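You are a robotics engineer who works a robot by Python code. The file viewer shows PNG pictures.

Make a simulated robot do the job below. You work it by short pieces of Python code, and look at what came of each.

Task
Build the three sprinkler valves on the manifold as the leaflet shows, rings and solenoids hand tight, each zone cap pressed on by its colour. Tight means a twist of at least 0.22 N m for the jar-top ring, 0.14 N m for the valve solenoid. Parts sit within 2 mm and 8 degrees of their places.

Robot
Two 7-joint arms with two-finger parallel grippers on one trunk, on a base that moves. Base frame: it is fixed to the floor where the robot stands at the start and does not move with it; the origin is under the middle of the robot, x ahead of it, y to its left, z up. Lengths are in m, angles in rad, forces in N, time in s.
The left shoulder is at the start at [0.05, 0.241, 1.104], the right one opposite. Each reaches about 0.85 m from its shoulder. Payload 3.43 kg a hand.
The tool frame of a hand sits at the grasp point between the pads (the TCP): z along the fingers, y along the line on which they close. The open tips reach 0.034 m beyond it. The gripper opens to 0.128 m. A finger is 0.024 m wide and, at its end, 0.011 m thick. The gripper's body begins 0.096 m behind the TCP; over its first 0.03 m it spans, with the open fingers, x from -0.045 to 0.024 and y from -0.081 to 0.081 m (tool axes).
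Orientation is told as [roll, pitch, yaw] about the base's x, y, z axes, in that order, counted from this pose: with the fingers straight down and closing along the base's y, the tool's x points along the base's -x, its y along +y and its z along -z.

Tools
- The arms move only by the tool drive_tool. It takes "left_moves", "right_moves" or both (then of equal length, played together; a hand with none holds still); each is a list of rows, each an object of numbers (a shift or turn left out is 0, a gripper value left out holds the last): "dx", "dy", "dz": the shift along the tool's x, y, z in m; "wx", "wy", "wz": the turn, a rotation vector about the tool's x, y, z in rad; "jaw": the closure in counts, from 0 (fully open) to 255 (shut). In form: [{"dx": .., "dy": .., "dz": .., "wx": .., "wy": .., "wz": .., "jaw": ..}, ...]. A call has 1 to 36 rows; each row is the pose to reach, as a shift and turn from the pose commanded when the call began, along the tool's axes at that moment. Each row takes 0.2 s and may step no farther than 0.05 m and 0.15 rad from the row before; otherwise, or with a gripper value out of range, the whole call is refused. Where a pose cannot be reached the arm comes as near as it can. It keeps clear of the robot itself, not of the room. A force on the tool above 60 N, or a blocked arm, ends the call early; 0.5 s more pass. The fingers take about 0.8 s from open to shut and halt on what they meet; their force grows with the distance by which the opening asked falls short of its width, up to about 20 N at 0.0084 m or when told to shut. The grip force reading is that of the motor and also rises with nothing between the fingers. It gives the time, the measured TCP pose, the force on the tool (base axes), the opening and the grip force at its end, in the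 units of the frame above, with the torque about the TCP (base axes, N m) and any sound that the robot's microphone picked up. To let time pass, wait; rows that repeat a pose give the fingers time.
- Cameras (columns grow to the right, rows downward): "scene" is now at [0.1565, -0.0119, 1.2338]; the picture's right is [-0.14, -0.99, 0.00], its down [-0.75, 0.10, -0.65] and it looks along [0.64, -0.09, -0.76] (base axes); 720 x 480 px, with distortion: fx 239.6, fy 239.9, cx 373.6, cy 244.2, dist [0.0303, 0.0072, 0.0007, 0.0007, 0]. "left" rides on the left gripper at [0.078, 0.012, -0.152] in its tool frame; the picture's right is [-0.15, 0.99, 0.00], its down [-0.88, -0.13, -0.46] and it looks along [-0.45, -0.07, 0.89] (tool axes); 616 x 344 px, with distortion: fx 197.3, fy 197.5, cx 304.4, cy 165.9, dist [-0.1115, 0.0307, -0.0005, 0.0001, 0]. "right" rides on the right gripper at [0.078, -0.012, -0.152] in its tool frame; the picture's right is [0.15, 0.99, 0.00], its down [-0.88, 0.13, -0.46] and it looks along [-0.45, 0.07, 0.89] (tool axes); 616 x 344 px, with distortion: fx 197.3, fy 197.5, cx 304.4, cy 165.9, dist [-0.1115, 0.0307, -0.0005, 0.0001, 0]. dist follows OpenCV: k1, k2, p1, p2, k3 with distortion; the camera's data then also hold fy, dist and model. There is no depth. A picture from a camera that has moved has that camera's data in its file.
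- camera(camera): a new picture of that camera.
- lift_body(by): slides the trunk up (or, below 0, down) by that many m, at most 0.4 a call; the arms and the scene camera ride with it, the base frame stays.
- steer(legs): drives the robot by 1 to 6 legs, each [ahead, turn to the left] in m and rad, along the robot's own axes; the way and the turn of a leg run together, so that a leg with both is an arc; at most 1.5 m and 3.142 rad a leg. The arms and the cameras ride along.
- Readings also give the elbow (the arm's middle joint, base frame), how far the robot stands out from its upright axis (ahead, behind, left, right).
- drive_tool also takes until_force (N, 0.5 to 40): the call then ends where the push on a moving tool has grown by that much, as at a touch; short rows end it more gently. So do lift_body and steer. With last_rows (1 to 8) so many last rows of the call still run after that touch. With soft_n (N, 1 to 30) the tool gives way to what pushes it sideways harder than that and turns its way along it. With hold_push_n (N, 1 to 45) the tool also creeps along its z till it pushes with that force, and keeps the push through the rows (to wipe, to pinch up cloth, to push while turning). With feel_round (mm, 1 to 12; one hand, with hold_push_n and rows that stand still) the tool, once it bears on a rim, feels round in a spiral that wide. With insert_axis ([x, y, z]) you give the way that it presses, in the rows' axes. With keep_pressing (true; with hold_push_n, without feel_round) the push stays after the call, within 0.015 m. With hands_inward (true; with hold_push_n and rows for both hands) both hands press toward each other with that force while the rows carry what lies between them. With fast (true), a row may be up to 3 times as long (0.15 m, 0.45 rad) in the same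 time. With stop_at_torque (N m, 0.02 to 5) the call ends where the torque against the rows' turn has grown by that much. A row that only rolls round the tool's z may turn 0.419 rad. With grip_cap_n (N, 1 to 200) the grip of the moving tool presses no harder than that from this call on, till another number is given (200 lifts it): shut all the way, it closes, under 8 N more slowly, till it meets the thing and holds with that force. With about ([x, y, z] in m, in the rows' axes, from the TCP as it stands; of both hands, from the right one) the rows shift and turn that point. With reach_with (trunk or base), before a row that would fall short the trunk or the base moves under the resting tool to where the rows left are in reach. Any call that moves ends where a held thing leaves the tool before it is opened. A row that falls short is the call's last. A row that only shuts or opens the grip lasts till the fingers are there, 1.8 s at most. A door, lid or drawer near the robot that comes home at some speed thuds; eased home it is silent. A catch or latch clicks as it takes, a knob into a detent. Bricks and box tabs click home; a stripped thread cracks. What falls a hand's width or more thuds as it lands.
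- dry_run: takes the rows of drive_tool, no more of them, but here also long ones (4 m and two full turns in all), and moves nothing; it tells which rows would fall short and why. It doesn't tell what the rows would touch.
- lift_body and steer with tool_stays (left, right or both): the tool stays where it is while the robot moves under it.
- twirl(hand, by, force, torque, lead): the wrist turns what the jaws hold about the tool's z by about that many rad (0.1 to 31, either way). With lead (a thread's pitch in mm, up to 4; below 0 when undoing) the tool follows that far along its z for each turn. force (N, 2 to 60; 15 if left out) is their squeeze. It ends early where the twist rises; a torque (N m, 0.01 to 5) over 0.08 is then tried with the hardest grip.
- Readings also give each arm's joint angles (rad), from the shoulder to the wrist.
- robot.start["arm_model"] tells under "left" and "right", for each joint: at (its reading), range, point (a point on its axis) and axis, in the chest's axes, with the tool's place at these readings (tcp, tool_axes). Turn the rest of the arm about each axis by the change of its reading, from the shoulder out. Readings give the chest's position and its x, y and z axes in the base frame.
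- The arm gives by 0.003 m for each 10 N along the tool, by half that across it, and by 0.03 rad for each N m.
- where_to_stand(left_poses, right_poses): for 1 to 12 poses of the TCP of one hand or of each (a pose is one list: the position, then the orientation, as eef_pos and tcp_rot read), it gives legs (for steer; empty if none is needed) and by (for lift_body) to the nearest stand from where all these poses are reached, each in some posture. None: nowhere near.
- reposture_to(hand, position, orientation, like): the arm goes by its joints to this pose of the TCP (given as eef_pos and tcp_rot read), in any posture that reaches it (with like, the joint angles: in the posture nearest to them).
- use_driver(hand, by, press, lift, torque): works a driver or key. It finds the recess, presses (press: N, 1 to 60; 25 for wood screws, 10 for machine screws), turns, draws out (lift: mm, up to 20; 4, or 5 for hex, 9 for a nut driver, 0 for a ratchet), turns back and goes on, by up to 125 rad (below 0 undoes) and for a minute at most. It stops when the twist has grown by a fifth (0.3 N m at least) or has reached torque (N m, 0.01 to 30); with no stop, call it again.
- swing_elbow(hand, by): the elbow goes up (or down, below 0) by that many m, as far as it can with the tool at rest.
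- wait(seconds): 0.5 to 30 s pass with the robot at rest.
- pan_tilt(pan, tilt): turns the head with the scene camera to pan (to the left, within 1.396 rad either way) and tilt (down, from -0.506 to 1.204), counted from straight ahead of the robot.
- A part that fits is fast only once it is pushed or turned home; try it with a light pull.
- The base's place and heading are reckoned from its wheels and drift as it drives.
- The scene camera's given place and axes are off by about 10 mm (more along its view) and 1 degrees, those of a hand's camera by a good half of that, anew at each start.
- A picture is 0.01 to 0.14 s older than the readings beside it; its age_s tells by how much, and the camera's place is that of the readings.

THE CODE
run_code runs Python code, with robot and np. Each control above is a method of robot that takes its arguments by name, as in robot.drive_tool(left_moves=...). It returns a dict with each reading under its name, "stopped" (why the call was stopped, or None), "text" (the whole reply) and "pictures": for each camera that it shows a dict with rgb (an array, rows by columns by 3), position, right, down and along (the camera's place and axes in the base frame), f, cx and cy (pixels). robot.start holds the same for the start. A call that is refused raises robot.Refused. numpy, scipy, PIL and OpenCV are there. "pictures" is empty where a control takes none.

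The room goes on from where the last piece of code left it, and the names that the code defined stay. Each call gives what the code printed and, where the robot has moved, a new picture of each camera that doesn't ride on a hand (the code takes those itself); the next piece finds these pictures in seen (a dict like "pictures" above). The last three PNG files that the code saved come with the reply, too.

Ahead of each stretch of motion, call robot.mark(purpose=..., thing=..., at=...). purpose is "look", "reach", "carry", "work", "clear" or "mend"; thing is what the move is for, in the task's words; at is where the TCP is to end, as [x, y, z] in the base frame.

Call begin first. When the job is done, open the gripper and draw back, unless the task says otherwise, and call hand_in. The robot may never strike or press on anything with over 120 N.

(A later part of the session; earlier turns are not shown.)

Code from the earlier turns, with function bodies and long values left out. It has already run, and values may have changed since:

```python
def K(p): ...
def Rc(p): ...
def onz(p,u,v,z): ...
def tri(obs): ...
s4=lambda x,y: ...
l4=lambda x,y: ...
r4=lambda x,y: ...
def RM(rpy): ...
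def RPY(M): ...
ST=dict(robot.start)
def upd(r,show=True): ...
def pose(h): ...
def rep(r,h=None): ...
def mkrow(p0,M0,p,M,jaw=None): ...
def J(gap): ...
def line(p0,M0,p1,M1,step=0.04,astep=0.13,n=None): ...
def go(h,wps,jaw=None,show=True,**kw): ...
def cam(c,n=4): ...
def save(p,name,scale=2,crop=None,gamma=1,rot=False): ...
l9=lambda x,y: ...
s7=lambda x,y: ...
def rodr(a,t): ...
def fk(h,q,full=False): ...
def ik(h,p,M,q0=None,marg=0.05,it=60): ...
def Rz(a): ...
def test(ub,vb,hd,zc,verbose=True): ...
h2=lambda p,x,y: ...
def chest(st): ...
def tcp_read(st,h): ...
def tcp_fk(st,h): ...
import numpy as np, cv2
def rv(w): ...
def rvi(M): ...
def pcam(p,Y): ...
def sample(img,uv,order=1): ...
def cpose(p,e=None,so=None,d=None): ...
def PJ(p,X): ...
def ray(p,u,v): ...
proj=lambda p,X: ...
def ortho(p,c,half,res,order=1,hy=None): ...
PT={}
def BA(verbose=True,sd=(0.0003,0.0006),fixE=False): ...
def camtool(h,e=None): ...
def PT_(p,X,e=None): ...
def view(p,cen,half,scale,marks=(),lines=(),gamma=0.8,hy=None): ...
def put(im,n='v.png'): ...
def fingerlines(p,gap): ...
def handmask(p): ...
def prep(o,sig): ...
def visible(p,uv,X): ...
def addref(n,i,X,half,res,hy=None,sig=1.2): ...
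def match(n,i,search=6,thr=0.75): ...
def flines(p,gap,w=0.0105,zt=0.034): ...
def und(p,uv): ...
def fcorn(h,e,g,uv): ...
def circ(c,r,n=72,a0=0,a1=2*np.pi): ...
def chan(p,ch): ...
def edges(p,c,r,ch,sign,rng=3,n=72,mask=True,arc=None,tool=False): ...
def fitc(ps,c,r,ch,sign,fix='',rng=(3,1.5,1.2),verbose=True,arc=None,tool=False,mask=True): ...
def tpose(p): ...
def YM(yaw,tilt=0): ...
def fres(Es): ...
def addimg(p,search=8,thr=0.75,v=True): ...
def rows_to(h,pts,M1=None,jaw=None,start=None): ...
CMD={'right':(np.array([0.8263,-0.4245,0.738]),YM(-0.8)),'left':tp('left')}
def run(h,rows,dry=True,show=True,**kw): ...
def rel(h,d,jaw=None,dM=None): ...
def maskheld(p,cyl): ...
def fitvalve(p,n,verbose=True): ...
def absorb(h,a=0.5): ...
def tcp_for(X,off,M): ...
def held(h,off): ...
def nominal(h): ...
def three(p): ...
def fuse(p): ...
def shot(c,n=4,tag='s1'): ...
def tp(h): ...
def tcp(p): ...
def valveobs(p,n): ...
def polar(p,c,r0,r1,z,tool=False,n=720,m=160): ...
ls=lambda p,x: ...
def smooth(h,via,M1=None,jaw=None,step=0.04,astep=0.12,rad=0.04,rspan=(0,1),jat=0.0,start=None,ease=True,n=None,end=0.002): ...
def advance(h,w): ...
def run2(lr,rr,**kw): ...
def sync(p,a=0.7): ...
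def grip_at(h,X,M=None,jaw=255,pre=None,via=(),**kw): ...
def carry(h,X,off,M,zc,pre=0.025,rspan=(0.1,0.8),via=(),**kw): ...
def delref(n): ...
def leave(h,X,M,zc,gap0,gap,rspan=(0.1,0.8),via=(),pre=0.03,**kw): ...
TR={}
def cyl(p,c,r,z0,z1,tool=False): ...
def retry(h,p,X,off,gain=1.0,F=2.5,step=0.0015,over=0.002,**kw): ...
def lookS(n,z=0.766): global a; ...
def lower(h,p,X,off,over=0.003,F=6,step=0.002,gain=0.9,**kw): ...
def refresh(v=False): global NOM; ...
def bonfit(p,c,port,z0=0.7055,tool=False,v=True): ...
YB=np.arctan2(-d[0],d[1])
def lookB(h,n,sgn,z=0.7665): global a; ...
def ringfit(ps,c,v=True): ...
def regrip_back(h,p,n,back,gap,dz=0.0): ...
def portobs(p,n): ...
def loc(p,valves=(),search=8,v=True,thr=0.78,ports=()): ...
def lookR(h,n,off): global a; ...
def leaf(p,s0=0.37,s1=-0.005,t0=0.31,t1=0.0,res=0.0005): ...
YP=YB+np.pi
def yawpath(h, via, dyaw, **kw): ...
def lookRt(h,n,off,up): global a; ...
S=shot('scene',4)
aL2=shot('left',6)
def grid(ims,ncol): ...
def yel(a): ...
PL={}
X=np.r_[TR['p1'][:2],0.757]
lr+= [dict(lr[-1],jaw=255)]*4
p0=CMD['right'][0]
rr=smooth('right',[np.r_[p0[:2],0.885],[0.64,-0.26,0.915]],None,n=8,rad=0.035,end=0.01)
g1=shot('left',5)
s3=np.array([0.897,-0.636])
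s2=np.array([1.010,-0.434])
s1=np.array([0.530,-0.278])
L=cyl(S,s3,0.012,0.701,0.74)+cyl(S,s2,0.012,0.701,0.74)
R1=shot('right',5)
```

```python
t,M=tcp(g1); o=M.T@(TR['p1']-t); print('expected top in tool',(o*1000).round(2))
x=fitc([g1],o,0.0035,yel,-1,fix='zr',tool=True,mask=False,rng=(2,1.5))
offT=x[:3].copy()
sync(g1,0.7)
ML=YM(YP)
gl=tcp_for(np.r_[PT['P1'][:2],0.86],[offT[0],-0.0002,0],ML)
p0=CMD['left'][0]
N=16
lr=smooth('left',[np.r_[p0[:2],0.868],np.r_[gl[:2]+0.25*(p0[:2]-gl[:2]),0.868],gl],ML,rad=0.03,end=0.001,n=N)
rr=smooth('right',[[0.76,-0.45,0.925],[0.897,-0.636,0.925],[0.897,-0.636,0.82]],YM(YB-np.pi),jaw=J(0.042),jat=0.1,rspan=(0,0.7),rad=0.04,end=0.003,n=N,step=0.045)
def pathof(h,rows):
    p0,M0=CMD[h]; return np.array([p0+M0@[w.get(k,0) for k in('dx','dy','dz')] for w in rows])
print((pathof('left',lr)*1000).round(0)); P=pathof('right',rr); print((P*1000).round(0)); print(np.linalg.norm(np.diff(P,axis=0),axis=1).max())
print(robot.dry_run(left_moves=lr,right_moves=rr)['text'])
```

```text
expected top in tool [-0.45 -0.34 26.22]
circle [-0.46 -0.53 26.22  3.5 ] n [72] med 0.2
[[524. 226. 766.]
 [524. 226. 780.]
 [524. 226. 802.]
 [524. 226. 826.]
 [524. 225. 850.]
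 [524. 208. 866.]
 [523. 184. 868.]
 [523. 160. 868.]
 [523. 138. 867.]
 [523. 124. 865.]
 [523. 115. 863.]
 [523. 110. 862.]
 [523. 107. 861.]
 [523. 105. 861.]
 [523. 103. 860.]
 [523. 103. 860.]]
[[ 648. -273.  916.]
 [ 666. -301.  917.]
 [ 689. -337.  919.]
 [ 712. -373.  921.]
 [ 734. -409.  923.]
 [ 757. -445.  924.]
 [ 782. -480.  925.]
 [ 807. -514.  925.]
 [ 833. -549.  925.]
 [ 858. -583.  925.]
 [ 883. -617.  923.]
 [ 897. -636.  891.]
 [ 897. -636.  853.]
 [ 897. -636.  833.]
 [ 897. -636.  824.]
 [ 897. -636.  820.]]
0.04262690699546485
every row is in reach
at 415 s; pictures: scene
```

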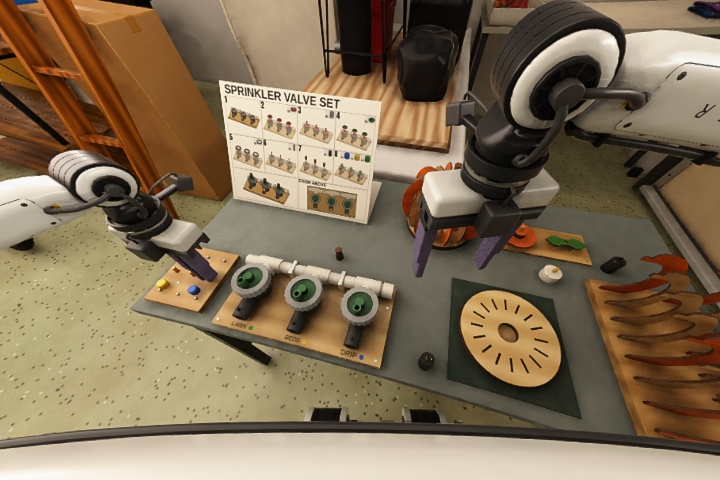

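```python
robot.mark(purpose='carry',thing='plunger',at=gl.tolist())
r=run2(lr,rr)
a=shot('left',6); maskheld(a,[(offT,0.0035,0.026,0.056)]); loc(a,ports=(2,3))
L=[PT_(a,circ([offT[0],offT[1],z],0.0035)) for z in(0.0262,0.046,0.052)]+[PJ(a,circ(PT['P1'],0.004)),PJ(a,circ(PT['P1'],0.0075))]
put(view(a,(308,145),30,16,lines=L),'v.png')
put(view(a,(308,172),308,2,hy=172),'l.png')
aR=shot('right',6); loc(aR)
put(view(aR,(308,172),308,2,hy=172,lines=cyl(aR,s3,0.012,0.701,0.74)),'r.png')
```

```text
t 418.4 stopped: None
  left [0.523, 0.1028, 0.8596] [-0.004, -0.001, -3.016] F [0.4, 0.2, -0.4] T [-0.01, -0.01, 0.0] gap 0.0064 gf 19.9 q [1.033, 1.058, -0.948, 2.159, -1.71, 1.831, 0.771]
  right [0.8981, -0.6349, 0.8191] [0.004, -0.001, -3.014] F [-1.3, -0.6, -0.1] T [0.01, 0.0, -0.02] gap 0.0416 gf 0.0 q [1.351, 1.236, -1.395, 1.22, -1.63, 1.518, 0.209]
  > left joints allow a turn about the tool's z of: [3.665, -2.269]
  > right joints allow a turn about the tool's z of: [2.793, -3.142]
  left tcp [522.  102.2 858.9] err [-0.6 -0.4 -1.1] [ 3.1  0.5 -0.1]
  right tcp [ 898.8 -634.9  819.5] err [ 1.8  1.1 -0.5] [-3.4  1.1  2.5]
98 loc d [-0.2  0.3 -0.4 -0.5 -0.5 -0.9] {'psFR': 0.6, 'psRL': 0.0, 'ptRR': 0.1, 'cFR': 0.3, 'tW': 0.2, 'tcFL': 0.3, 'P2': 0.1, 'P3': 0.2} tcp [521.9 102.5 858.5]
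99 loc d [ 0.  -0.1 -0.  -0.3 -0.4  0.7] {'pmRL': 0.5, 'lidscrew': 0.1} tcp [ 898.9 -635.2  819.5]
at 418 s; pictures: scene, v.png, l.png, r.png
```

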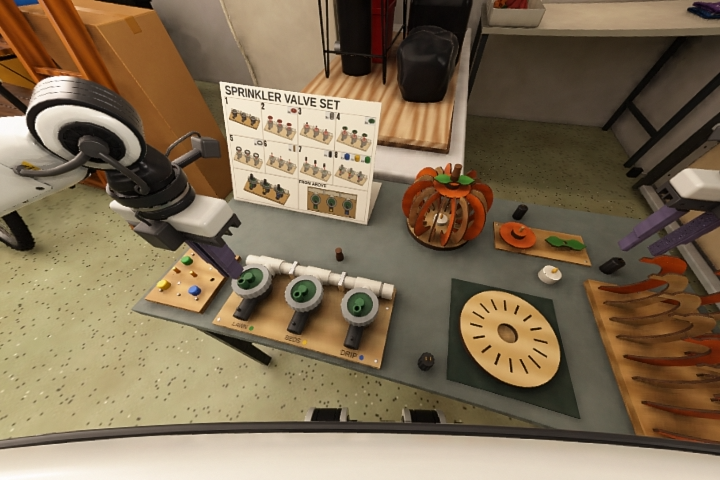

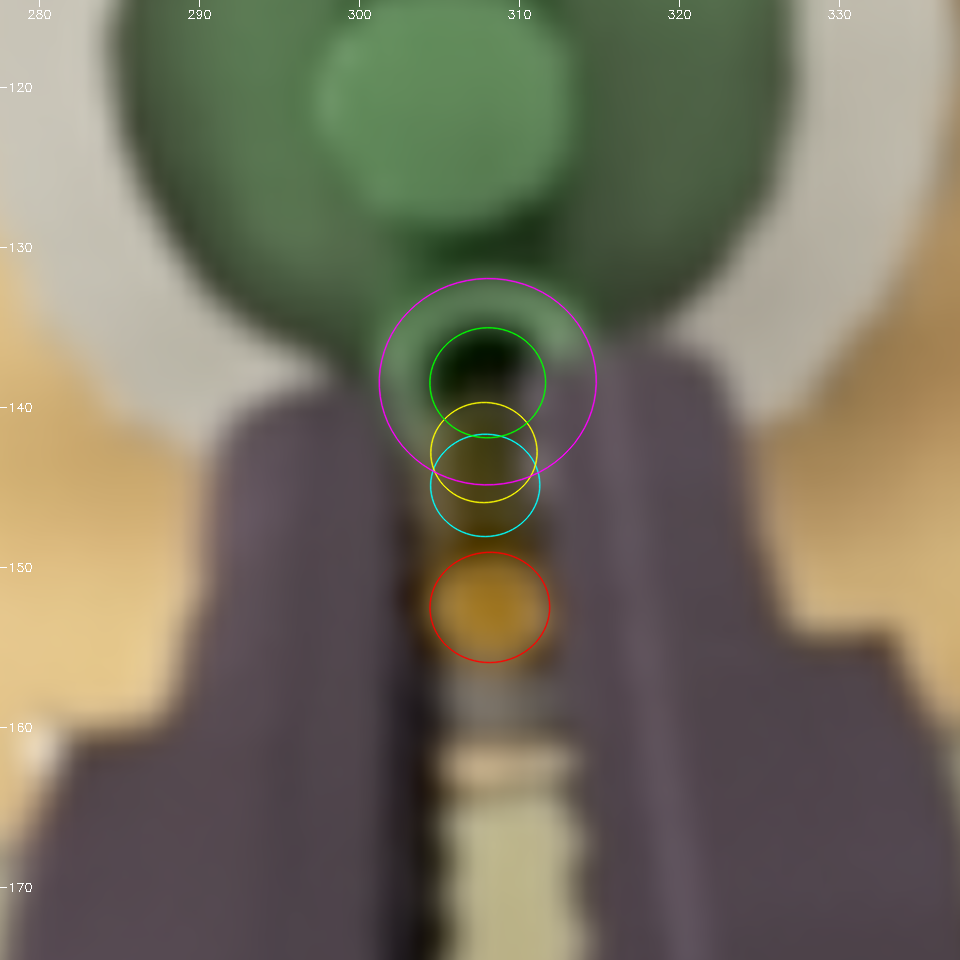

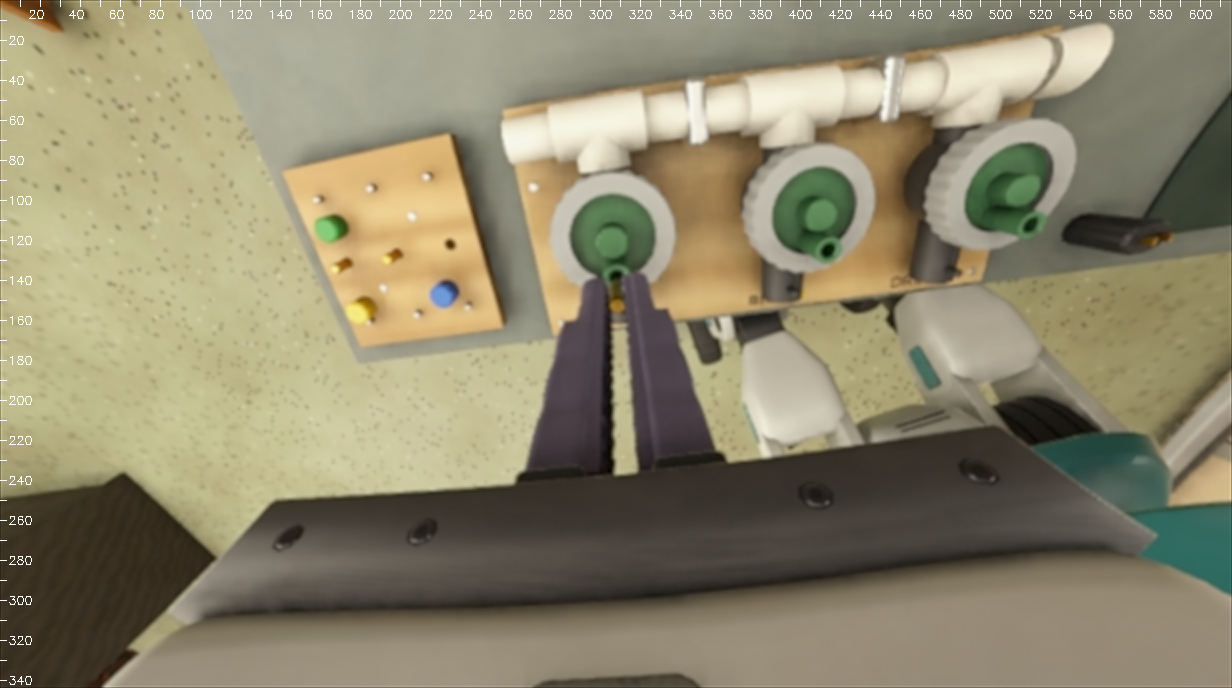

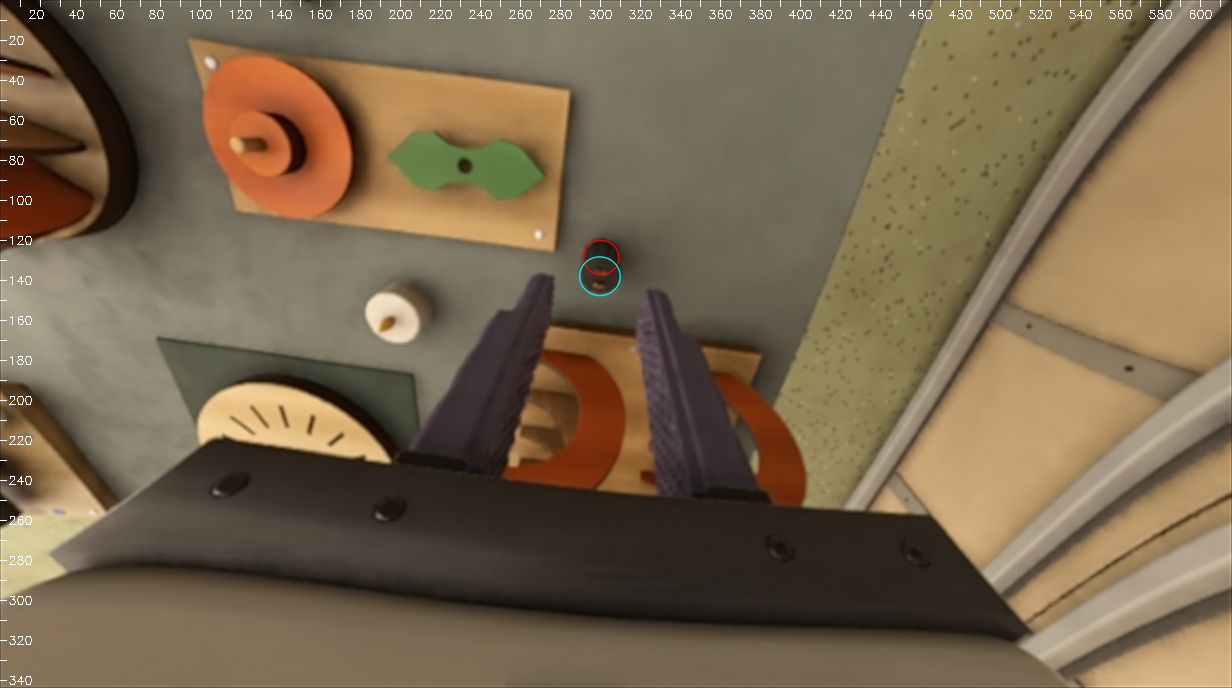

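```python
x=fitc([a],offT,0.0035,yel,-1,fix='zr',tool=True,mask=False,rng=(2,1.5))
rgb=a['rgb']
for v in range(132,150): print(v,[tuple(int(k) for k in rgb[v,u]) for u in (306,307,308,309)])
for z in(0.046,0.05,0.052,0.054,0.056): print(z,PT_(a,[offT[0]+0.0035,offT[1],z]))
put(view(a,(308,145),20,24,gamma=0.5),'v.png')
```

```text
circle [-0.7  -0.69 26.22  3.5 ] n [72] med 0.2
132 [(42, 70, 38), (48, 74, 43), (51, 76, 46), (50, 76, 45)]
133 [(63, 93, 58), (66, 96, 62), (69, 99, 64), (70, 101, 65)]
134 [(62, 92, 58), (59, 87, 54), (58, 87, 54), (62, 92, 58)]
135 [(43, 69, 39), (32, 54, 28), (29, 50, 25), (34, 57, 30)]
136 [(18, 38, 15), (7, 22, 4), (4, 17, 1), (8, 22, 5)]
137 [(5, 19, 1), (1, 10, 0), (2, 9, 0), (3, 10, 0)]
138 [(6, 16, 0), (9, 15, 2), (10, 14, 3), (14, 16, 8)]
139 [(17, 24, 5), (24, 28, 10), (26, 28, 12), (28, 29, 18)]
140 [(39, 43, 17), (42, 43, 18), (42, 42, 19), (42, 41, 25)]
141 [(56, 57, 25), (48, 47, 16), (44, 42, 14), (44, 42, 21)]
142 [(62, 59, 25), (50, 46, 13), (44, 41, 10), (44, 41, 18)]
143 [(62, 57, 22), (51, 46, 11), (46, 42, 10), (47, 43, 18)]
144 [(64, 56, 22), (54, 47, 12), (50, 44, 11), (50, 45, 19)]
145 [(66, 56, 23), (56, 47, 12), (52, 45, 12), (53, 47, 19)]
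146 [(69, 56, 24), (56, 46, 12), (54, 46, 12), (54, 47, 18)]
147 [(69, 55, 23), (56, 44, 10), (52, 42, 8), (53, 45, 14)]
148 [(66, 50, 16), (54, 38, 2), (49, 35, 0), (51, 37, 3)]
149 [(70, 48, 10), (69, 45, 3), (71, 48, 4), (71, 49, 7)]
0.046 [307.3636 141.6702]
0.05 [307.3187 140.3356]
0.052 [307.2968 139.6859]
0.054 [307.2753 139.0475]
0.056 [307.2541 138.4201]
at 418 s; pictures: v.png
```

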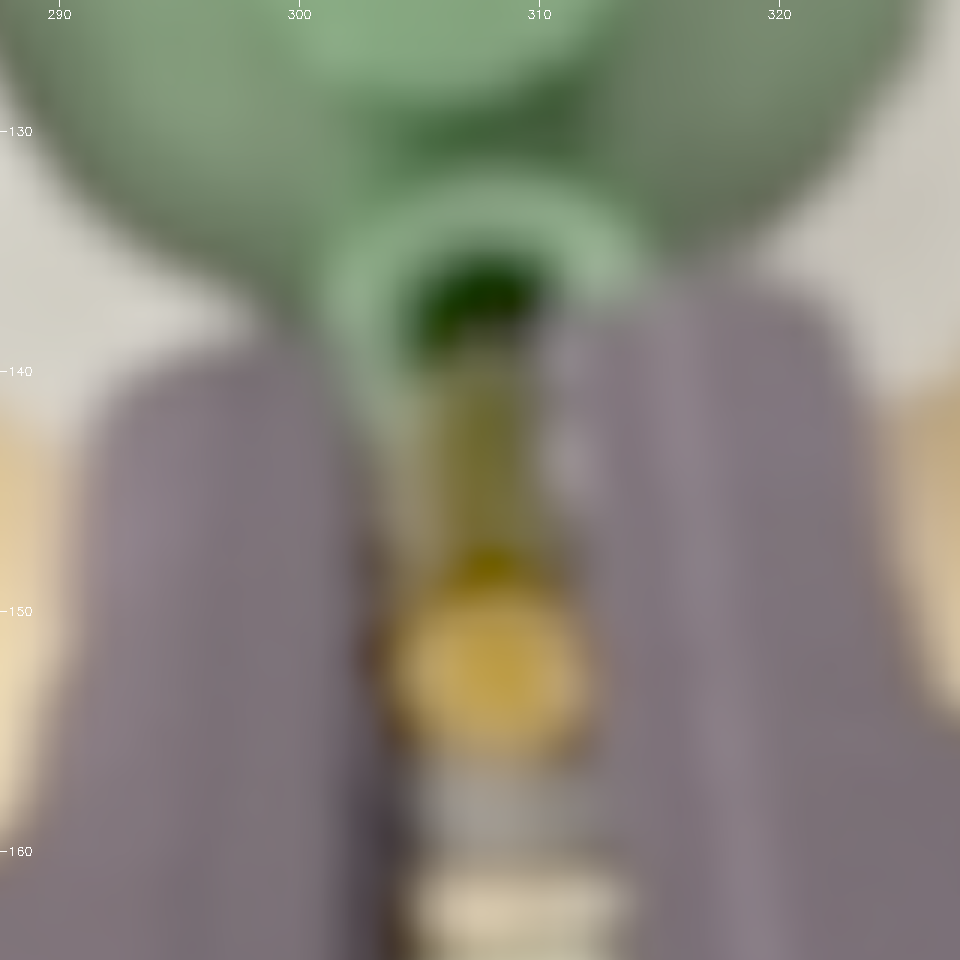

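```python
offP=np.array([-0.0005,-0.0004,0.0542])
robot.mark(purpose='carry',thing='plunger',at=[float(PT['P1'][0]),float(PT['P1'][1]),0.83])
r=lower('left',a,PT['P1'],offP,over=0.019,F=4,step=0.003)
b=shot('left',5); maskheld(b,[(offT,0.0035,0.026,0.056)]); t,M=loc(b,ports=(2,3))
print('bottom',((t+M@offP)*1000).round(1))
L=[PT_(b,circ([offT[0],offT[1],z],0.0035)) for z in(0.0262,)]+[PJ(b,circ(PT['P1'],0.004)),PJ(b,circ(PT['P1'],0.0075))]
put(view(b,(308,145),30,16,lines=L),'v.png')
```

```text
shift [ 0.7 -0.3 -9.7]
t 420.6 stopped: stopped in row 9 (left hand): the force on the tool changed by as much as was asked; the commanded pose now lies on the row's line, as far along as the tool got
  left [0.5237, 0.1042, 0.8448] [-0.004, -0.001, -3.016] F [-0.1, 0.0, -0.1] T [0.0, 0.04, 0.02] gap 0.0064 gf 20.0 q [1.005, 1.058, -0.963, 2.152, -1.744, 1.801, 0.759]
  > left joints allow a turn about the tool's z of: [3.665, -2.269]
  > stopped in row 9 (left hand): the force on the tool changed by as much as was asked; the commanded pose now lies on the row's line, as far along as the tool got
  tcp [523.  103.6 845.3] [-0.0027  0.0002 -3.0174] rows 11 err [0. 0. 0.] [0. 0. 0.]
100 loc d [ 0.1 -0.2 -0.4 -0.5 -0.5 -0.6] {'psRL': 0.2, 'ptRR': 0.2, 'cFR': 0.1, 'tW': 0.1, 'tcFL': 0.3, 'P2': 0.2, 'P3': 0.2} tcp [523.1 103.4 844.8]
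bottom [522.6 103.8 790.6]
at 421 s; pictures: scene, v.png
```

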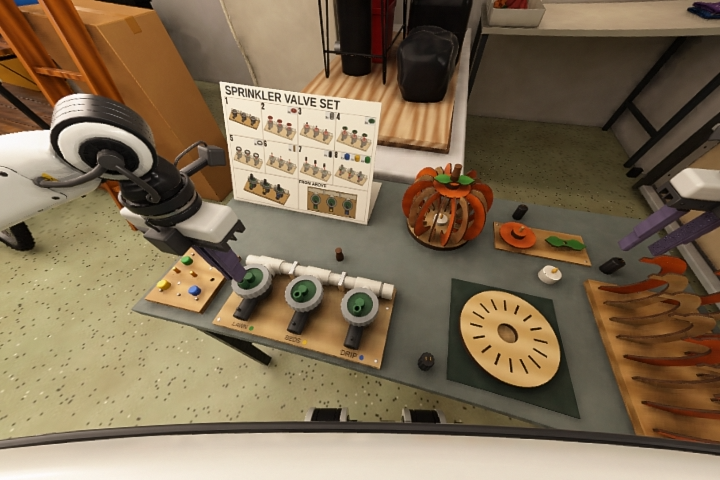

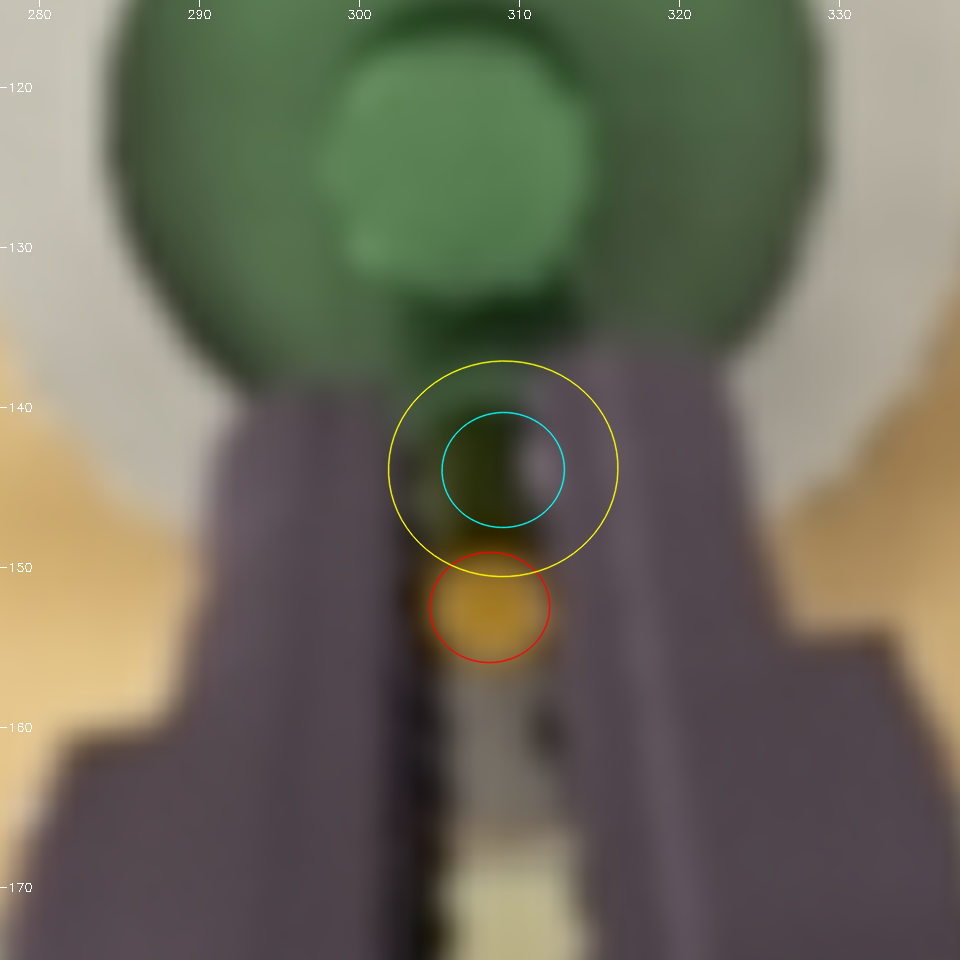

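```python
offP=np.array([-0.0003,-0.0004,0.0502])
robot.mark(purpose='carry',thing='plunger',at=[float(PT['P1'][0]),float(PT['P1'][1]),0.83])
r=retry('left',b,PT['P1'],offP,gain=1.0,F=4,step=0.002,over=0.0145)
b=shot('left',5); maskheld(b,[(offT,0.0035,0.026,0.056)]); t,M=loc(b,ports=(2,3))
print('bottom',((t+M@offP)*1000).round(1))
L=[PT_(b,circ([offT[0],offT[1],z],0.0035)) for z in(0.0262,)]+[PJ(b,circ(PT['P1'],0.004)),PJ(b,circ(PT['P1'],0.0075))]
put(view(b,(308,145),30,16,lines=L),'v.png')
```

```text
t 423.1 stopped: stopped in row 10 (left hand): the force on the tool changed by as much as was asked; the commanded pose now lies on the row's line, as far along as the tool got
  left [0.5233, 0.1031, 0.8329] [-0.004, -0.001, -3.016] F [-0.2, 0.0, 2.0] T [0.01, 0.02, -0.01] gap 0.0064 gf 19.8 q [0.979, 1.058, -0.979, 2.152, -1.775, 1.775, 0.757]
  > left joints allow a turn about the tool's z of: [3.665, -2.269]
  > stopped in row 10 (left hand): the force on the tool changed by as much as was asked; the commanded pose now lies on the row's line, as far along as the tool got
  tcp [523.  102.2 833.1] [-0.0038  0.0002 -3.0174] rows 10 err [0. 0. 0.] [0. 0. 0.]
101 loc d [-0.2 -0.1 -0.7 -1.1 -0.4 -0.6] {'psRL': 0.1, 'ptRR': 0.3, 'cFR': 0.3, 'tW': 0.2, 'tcFL': 0.5, 'P2': 0.1, 'P3': 0.2} tcp [522.9 102.  832.4]
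bottom [522.5 102.5 782.2]
at 423 s; pictures: scene, v.png
```

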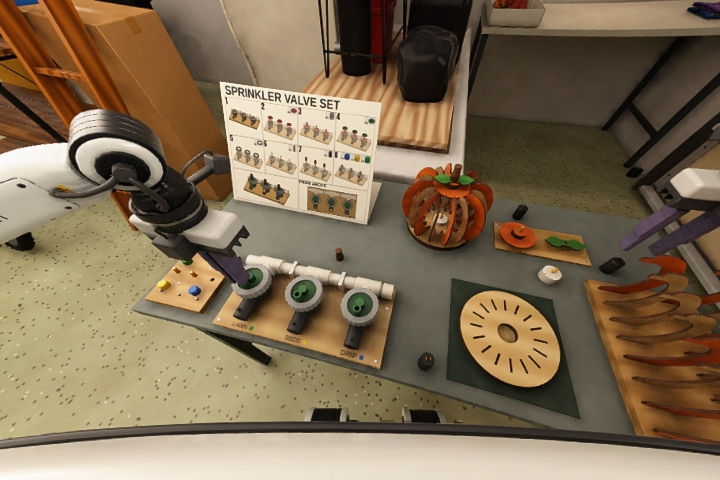

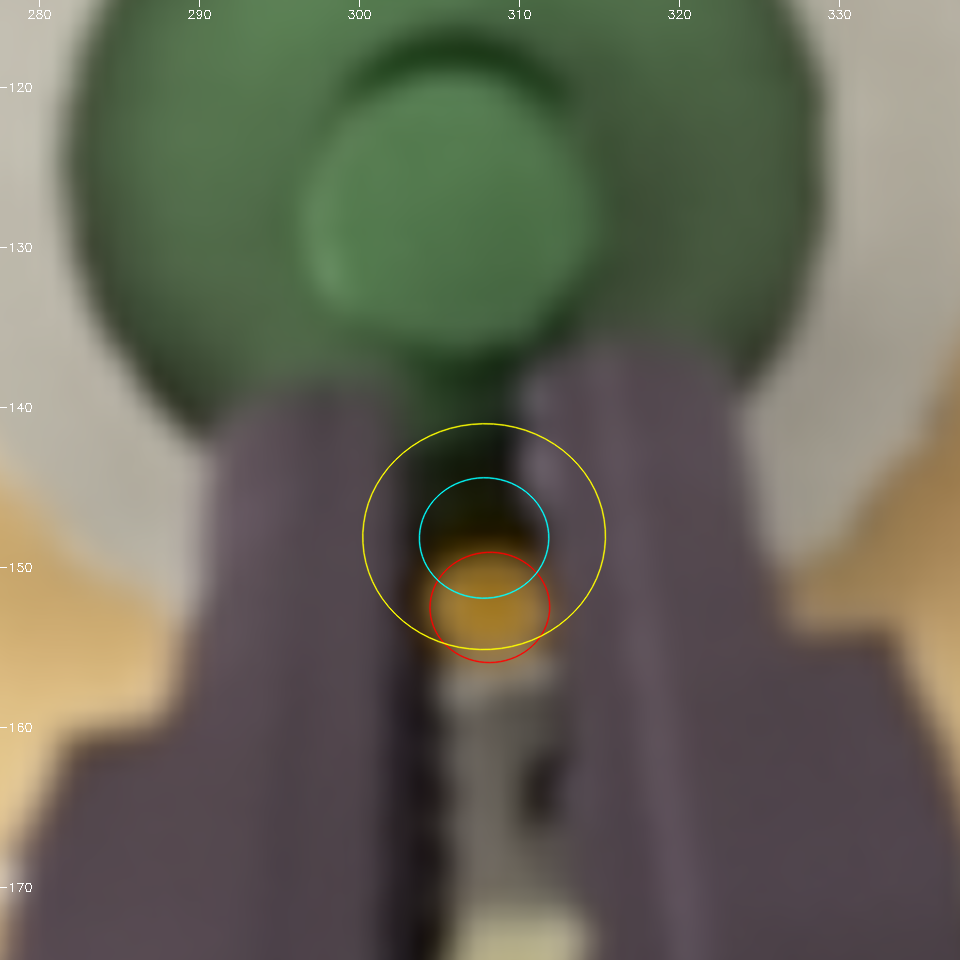

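```python
sync(b,0.7)
X=np.r_[TR['p2'][:2],0.775]
robot.mark(purpose='reach',thing='plunger',at=np.r_[TR['p2'][:2],0.757].tolist())
def leave2(h,X,M,zc,gap0,gap,via=(),pre=0.03,rspan=(0.1,0.8),rad=0.03,end=0.001,**kw):
    p0=CMD[h][0]
    rows=[rel(h,[0,0,0],J(gap0))]+smooth(h,[np.r_[p0[:2],zc]]+list(via)+[np.r_[X[:2],max(zc-0.02,X[2]+pre)],X],M,rspan=rspan,jaw=J(gap),jat=0.2,rad=rad,end=end)
    return run(h,rows,**kw)
r=leave2('left',X,YM(YP),0.868,0.018,0.018)
a=shot('left',5); t,M=loc(a)
ims=[view(a,PJ(a,TR['p2']),25,10,lines=cyl(a,TR['p2'],0.0035,0.716,0.7317)),view(a,PJ(a,PT['P1']),25,10,lines=cyl(a,PT['P1'],0.0035,0.7947,0.8065))]
put(grid(ims,2),'v.png')
```

```text
t 426.4 stopped: None
  left [0.5167, 0.2707, 0.776] [0.0, -0.003, -3.017] F [0.6, -0.4, -0.7] T [0.0, 0.01, 0.0] gap 0.0178 gf 0.1 q [0.85, 1.244, -0.955, 1.726, -1.794, 1.529, 0.183]
  > left joints allow a turn about the tool's z of: [3.142, -2.793]
  tcp [516.9 268.7 776.1] [-0.0006 -0.0013 -3.019 ] rows 12 err [-1.5 -1.3  1.1] [ 0.4  1.4 -1.7]
102 loc d [-0.3 -0.3 -0.1 -0.9 -0.6  0.5] {'psFL': 0.2, 'psRL': 0.2} tcp [516.7 268.3 776. ]
at 426 s; pictures: scene, v.png
```

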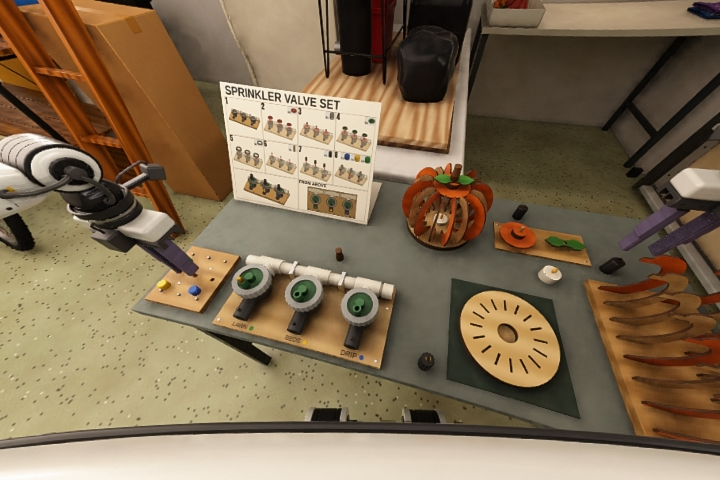

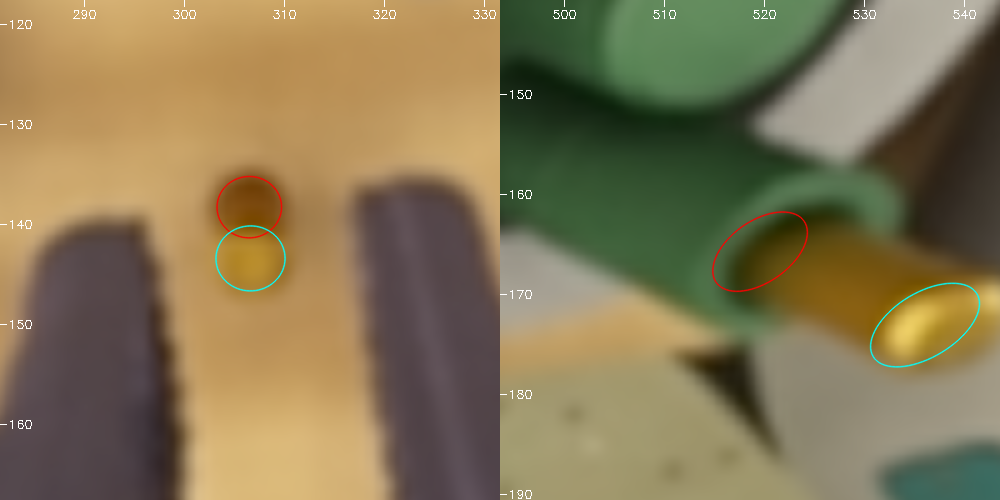

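```python
def pick_plunger(n,a):
    x=fitc([a],TR[n],0.0035,yel,-1,fix='zr',mask=False,rng=(2,1.5))
    sync(a,0.9)
    X=np.r_[TR[n][:2]+[0,0.0002],0.757]
    robot.mark(purpose='reach',thing='plunger',at=X.tolist())
    r=grip_at('left',X,YM(YP))
    g=shot('left',5); t,M=loc(g); o=M.T@(TR[n]-t); print('expected top in tool',(o*1000).round(2))
    x=fitc([g],o,0.0035,yel,-1,fix='zr',tool=True,mask=False,rng=(2,1.5))
    return g,x[:3]
def carry_plunger(k,offT,g):
    sync(g,0.7); ML=YM(YP); P=PT['P%d'%k]
    gl=tcp_for(np.r_[P[:2],P[2]+0.005],[offT[0],-0.0004,offT[2]+0.024],ML); p0=CMD['left'][0]
    u=(p0[:2]-gl[:2]); u/=np.linalg.norm(u)
    rows=smooth('left',[np.r_[p0[:2],0.878],np.r_[gl[:2]+0.05*u,0.878],np.r_[gl[:2],gl[2]+0.012],gl],ML,rad=0.03,end=0.001)
    robot.mark(purpose='carry',thing='plunger',at=[float(P[0]),float(P[1]),0.833])
    r=run('left',rows)
    a=shot('left',6); maskheld(a,[(offT,0.0035,0.026,0.056)]); t,M=loc(a,ports=[j for j in(2,3) if j>k])
    print('bottom - port',((t+M@[offT[0],-0.0004,offT[2]+0.024]-P)*1000).round(1))
    L=[PT_(a,circ([offT[0],offT[1],z],0.0035)) for z in(offT[2],offT[2]+0.024)]+[PJ(a,circ(P,0.004)),PJ(a,circ(P,0.0075))]
    put(view(a,(308,145),24,20,lines=L,gamma=0.6),'v.png')
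    return a
g,offT=pick_plunger('p2',a)
if ST['left_finger_gap']>0.005: a=carry_plunger(2,offT,g)
```

```text
circle [517.95 270.55 731.7    3.5 ] n [66] med 0.21
t 427.9 stopped: None
  left [0.5204, 0.2704, 0.7576] [0.0, -0.001, -3.017] F [0.1, -0.5, -1.0] T [-0.05, -0.01, -0.01] gap 0.0067 gf 20.2 q [0.826, 1.223, -0.97, 1.691, -1.817, 1.489, 0.171]
  > left joints allow a turn about the tool's z of: [3.142, -2.793]
  tcp [519.6 270.4 757.2] [-0.0006 -0.0002 -3.0183] rows 4 err [1.1 0.2 0.2] [ 0.6  0.3 -1. ]
103 loc d [-0.2 -0.1 -0.1 -0.5 -0.4  0.2] {'psFL': 0.6, 'psRL': 0.7} tcp [519.4 270.2 757.1]
expected top in tool [-0.97  0.14 25.42]
circle [-1.25 -0.72 25.42  3.5 ] n [72] med 0.27
t 431.1 stopped: None
  left [0.5402, -0.013, 0.8481] [0.0, -0.003, -3.017] F [0.4, -0.6, -0.4] T [-0.01, -0.02, 0.0] gap 0.0066 gf 20.1 q [1.278, 0.764, -1.3, 2.206, -1.702, 1.747, 1.169]
  > left joints allow a turn about the tool's z of: [4.189, -1.745]
  tcp [539.4 -13.9 848.5] [-0.0001 -0.0015 -3.0182] rows 15 err [ 1.4  0.4 -0.4] [-0.   1.5 -0.9]
104 loc d [-0.2 -0.2  0.3  0.2  0.5  0.6] {'psFL': 0.1, 'psFR': 0.7, 'ptRR': 0.3, 'dotG': 0.3, 'cFR': 0.8, 'tW': 0.2, 'tcFL': 0.3, 'P3': 0.1} tcp [539.1 -14.1 848.9]
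bottom - port [1.  0.2 4.9]
at 431 s; pictures: scene, v.png
```

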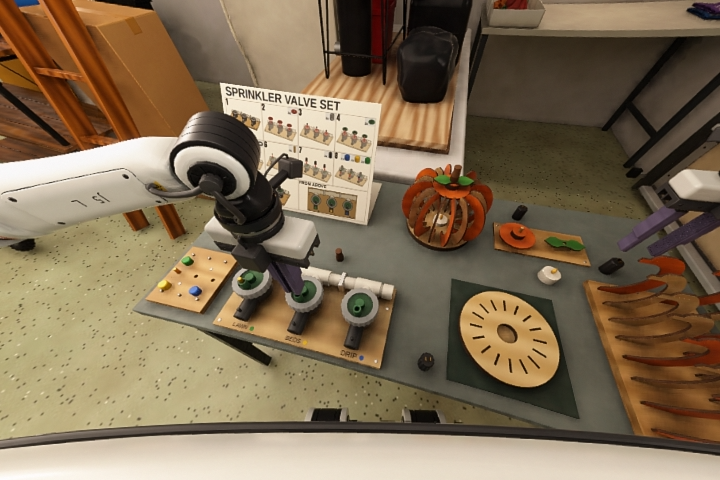

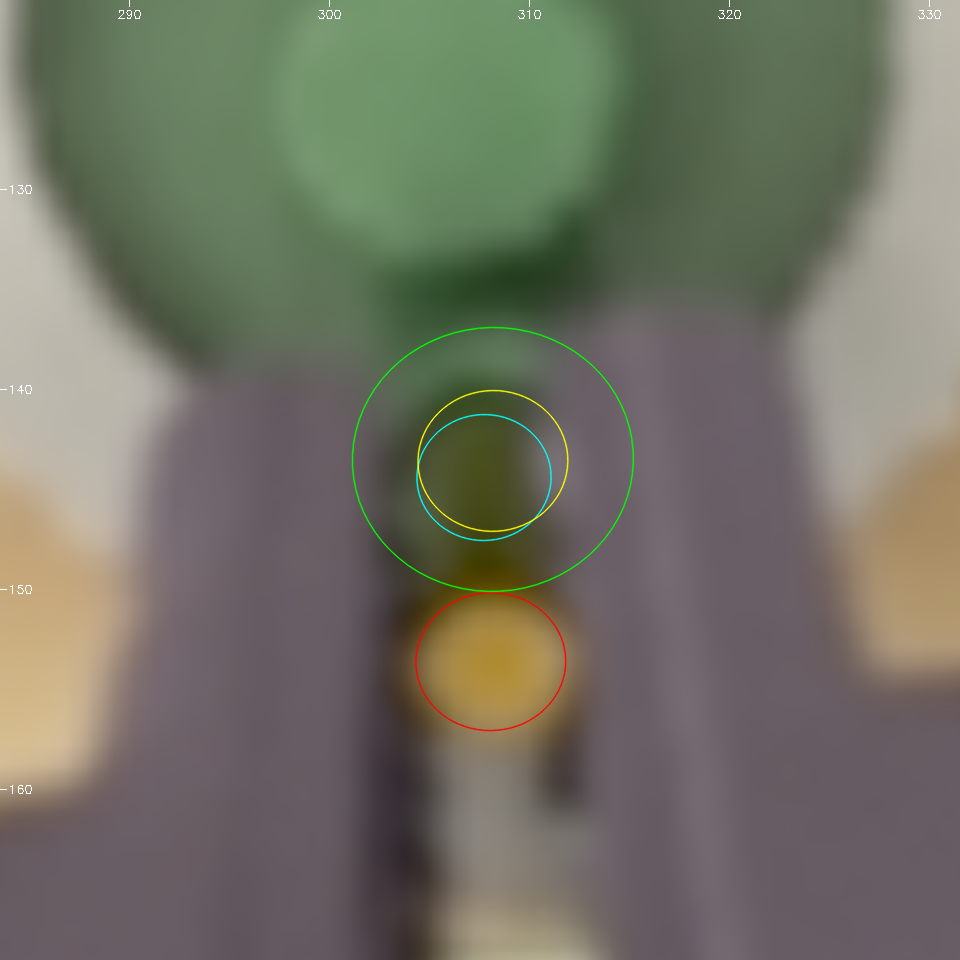

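```python
def set_plunger(k,a,offT,F=7):
    P=PT['P%d'%k]; off=np.array([offT[0]+0.0002,-0.0004,offT[2]+0.024])
    robot.mark(purpose='carry',thing='plunger',at=[float(P[0]),float(P[1]),0.833])
    r=lower('left',a,P,off,over=0.015,F=F,step=0.0025)
    b=shot('left',5); maskheld(b,[(offT,0.0035,0.026,0.056)]); t,M=loc(b,ports=[j for j in(2,3) if j>k])
    print('bottom - port',((t+M@off-P)*1000).round(1))
    L=[PT_(b,circ([offT[0],offT[1],z],0.0035)) for z in(offT[2],)]+[PJ(b,circ(P,0.004)),PJ(b,circ(P,0.0075))]
    put(view(b,(308,145),24,20,lines=L,gamma=0.6),'v.png')
    return b,off
b,offP=set_plunger(2,a,offT)
```

```text
shift [-1.2 -0.2 -4.9]
t 434.0 stopped: stopped in row 10 (left hand): the force on the tool changed by as much as was asked; the commanded pose now lies on the row's line, as far along as the tool got
  left [0.5398, -0.0124, 0.8303] [0.0, -0.001, -3.017] F [-0.1, 0.3, 0.4] T [-0.02, -0.03, 0.02] gap 0.0066 gf 20.2 q [1.243, 0.771, -1.325, 2.204, -1.752, 1.719, 1.159]
  > left joints allow a turn about the tool's z of: [4.189, -1.92]
  > stopped in row 10 (left hand): the force on the tool changed by as much as was asked; the commanded pose now lies on the row's line, as far along as the tool got
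  tcp [539.  -13.7 830.7] [-0.0004 -0.0005 -3.0172] rows 10 err [0. 0. 0.] [0. 0. 0.]
105 loc d [-0.5 -0.   0.6  0.5  0.6  0.1] {'psFL': 0.2, 'psFR': 0.8, 'ptRR': 0.2, 'dotG': 0.2, 'cFR': 0.9, 'tW': 0.3, 'tcFL': 0.2, 'P3': 0.1} tcp [538.4 -13.7 831.4]
bottom - port [  0.5   0.7 -12.6]
at 434 s; pictures: scene, v.png
```

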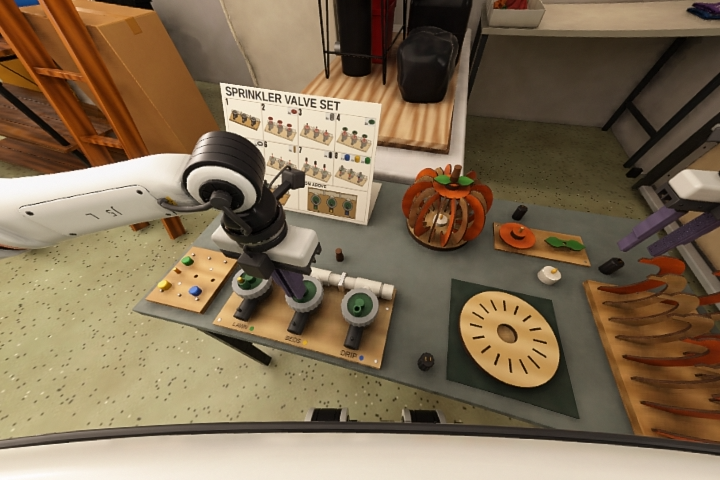

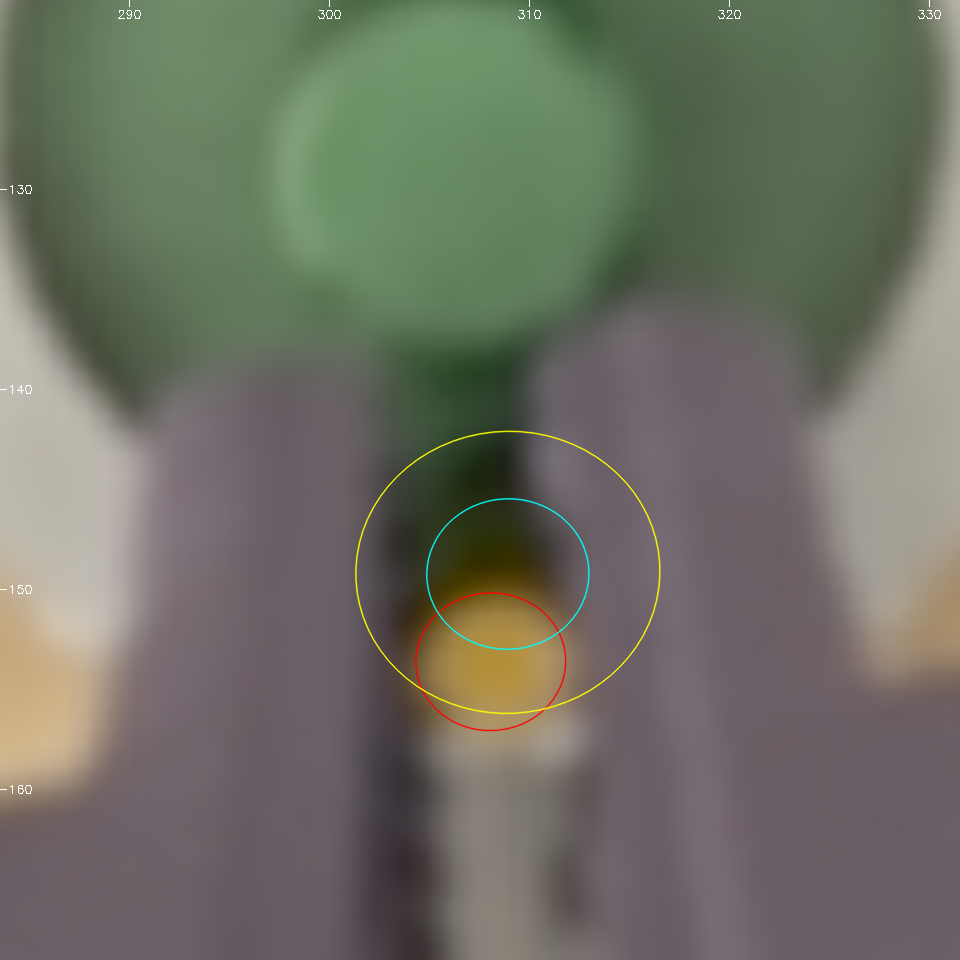

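```python
sync(b,0.7)
X=np.r_[TR['p3'][:2],0.775]
robot.mark(purpose='reach',thing='plunger',at=np.r_[TR['p3'][:2],0.757].tolist())
r=leave2('left',X,YM(YP),0.872,0.018,0.018,via=[[0.522,0.15,0.872]])
a=shot('left',5); t,M=loc(a)
ims=[view(a,PJ(a,TR['p3']),45,10,lines=cyl(a,TR['p3'],0.0035,0.716,0.7317)+cyl(a,TR['cG'],0.010,0.716,0.730)+cyl(a,TR['cY'],0.010,0.716,0.730))]
put(grid(ims,1),'v.png')
```

```text
t 437.8 stopped: None
  left [0.5123, 0.313, 0.7763] [0.0, -0.003, -3.017] F [-0.2, 0.6, -0.6] T [0.02, 0.0, -0.05] gap 0.0175 gf 0.0 q [1.122, 1.295, -1.285, 1.593, -1.695, 1.428, 0.056]
  > left joints allow a turn about the tool's z of: [2.967, -2.967]
  tcp [511.3 311.3 775.5] [-0.0005 -0.0017 -3.0185] rows 16 err [-1.4 -2.4  0.5] [ 0.3  1.7 -1.1]
106 loc d [-0.  -0.1  0.1  0.2 -0.1  0.5] {} tcp [511.3 311.3 775.6]
at 438 s; pictures: scene, v.png
```

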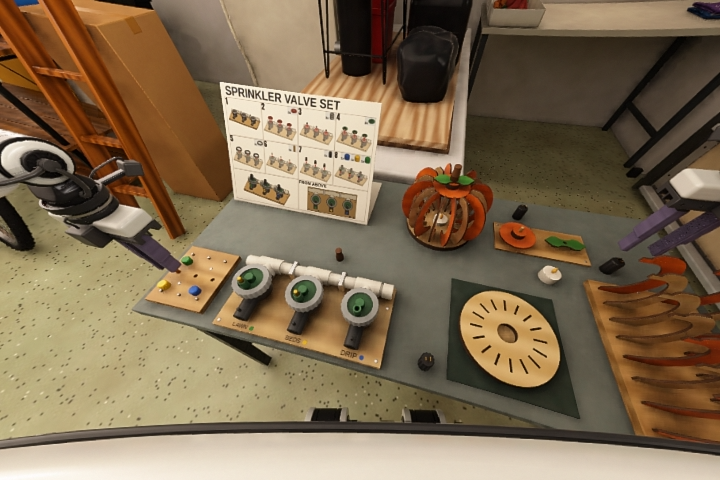

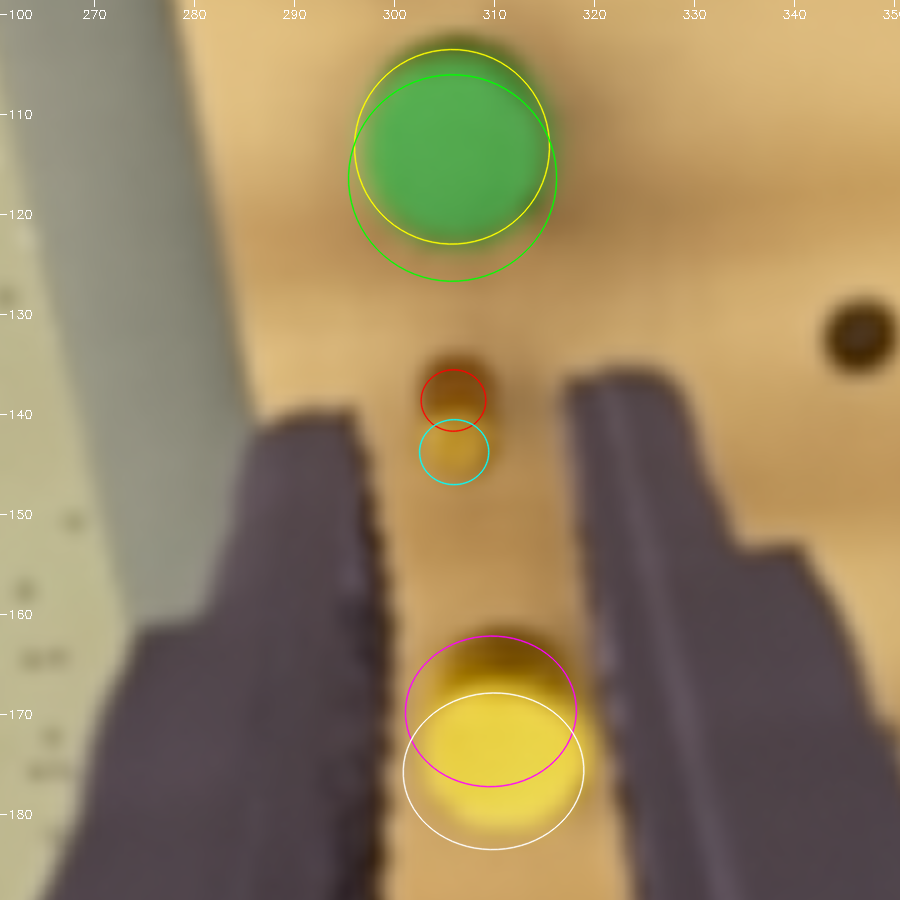

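```python
x=fitc([a],TR['p3'],0.0035,yel,-1,fix='zr',mask=False,rng=(2,1.5))
TR['p3o']=TR['p3'].copy(); TR['p3']=np.r_[x[:2]-[0.0006,0],0.7317]
g,offT=pick_plunger('p3',a)
if ST['left_finger_gap']>0.005: a=carry_plunger(3,offT,g)
```

```text
circle [513.73 313.38 731.7    3.5 ] n [72] med 0.19
circle [513.73 313.38 731.7    3.5 ] n [72] med 0.18
t 439.4 stopped: None
  left [0.5134, 0.3148, 0.7557] [0.001, -0.003, -3.017] F [-0.8, -1.4, -0.7] T [-0.05, -0.02, -0.01] gap 0.0069 gf 20.4 q [1.091, 1.272, -1.297, 1.552, -1.703, 1.384, 0.04]
  > left joints allow a turn about the tool's z of: [2.967, -2.967]
  tcp [512.7 313.9 755.9] [ 0.0021 -0.0022 -3.0179] rows 4 err [-0.4  0.3 -1.1] [-2.3  1.9 -0.5]
107 loc d [ 0.2 -0.1  0.1 -0.1 -1.  -0.1] {} tcp [513.1 313.8 755.9]
expected top in tool [ 0.06  0.33 24.23]
circle [-0.58 -0.77 24.23  3.5 ] n [55] med 0.25
t 443.6 stopped: None
  left [0.5534, -0.1285, 0.8494] [0.004, 0.001, -3.018] F [-0.2, -0.7, -0.9] T [0.0, 0.02, 0.01] gap 0.0068 gf 20.1 q [1.365, 0.38, -1.419, 2.107, -1.7, 1.726, 1.47]
  > left joints allow a turn about the tool's z of: [4.363, -1.571]
  tcp [ 553.5 -130.3  848.5] [ 0.0044  0.0018 -3.0171] rows 19 err [0.8 1.4 0.8] [-4.1 -2.4  0.2]
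108 loc d [ 0.2  0.2 -0.1  1.5 -0.3  0.4] {'psFL': 0.3, 'psRR': 0.3, 'ptRR': 0.3, 'pmFR': 0.3, 'disc1': 0.1, 'disc2': 0.1, 'dotY': 0.1, 'dotG': 0.1, 'cFR': 0.5, 'tW': 0.2} tcp [ 553.8 -129.9  848.3]
bottom - port [1.2 1.7 5.6]
at 444 s; pictures: scene, v.png
```

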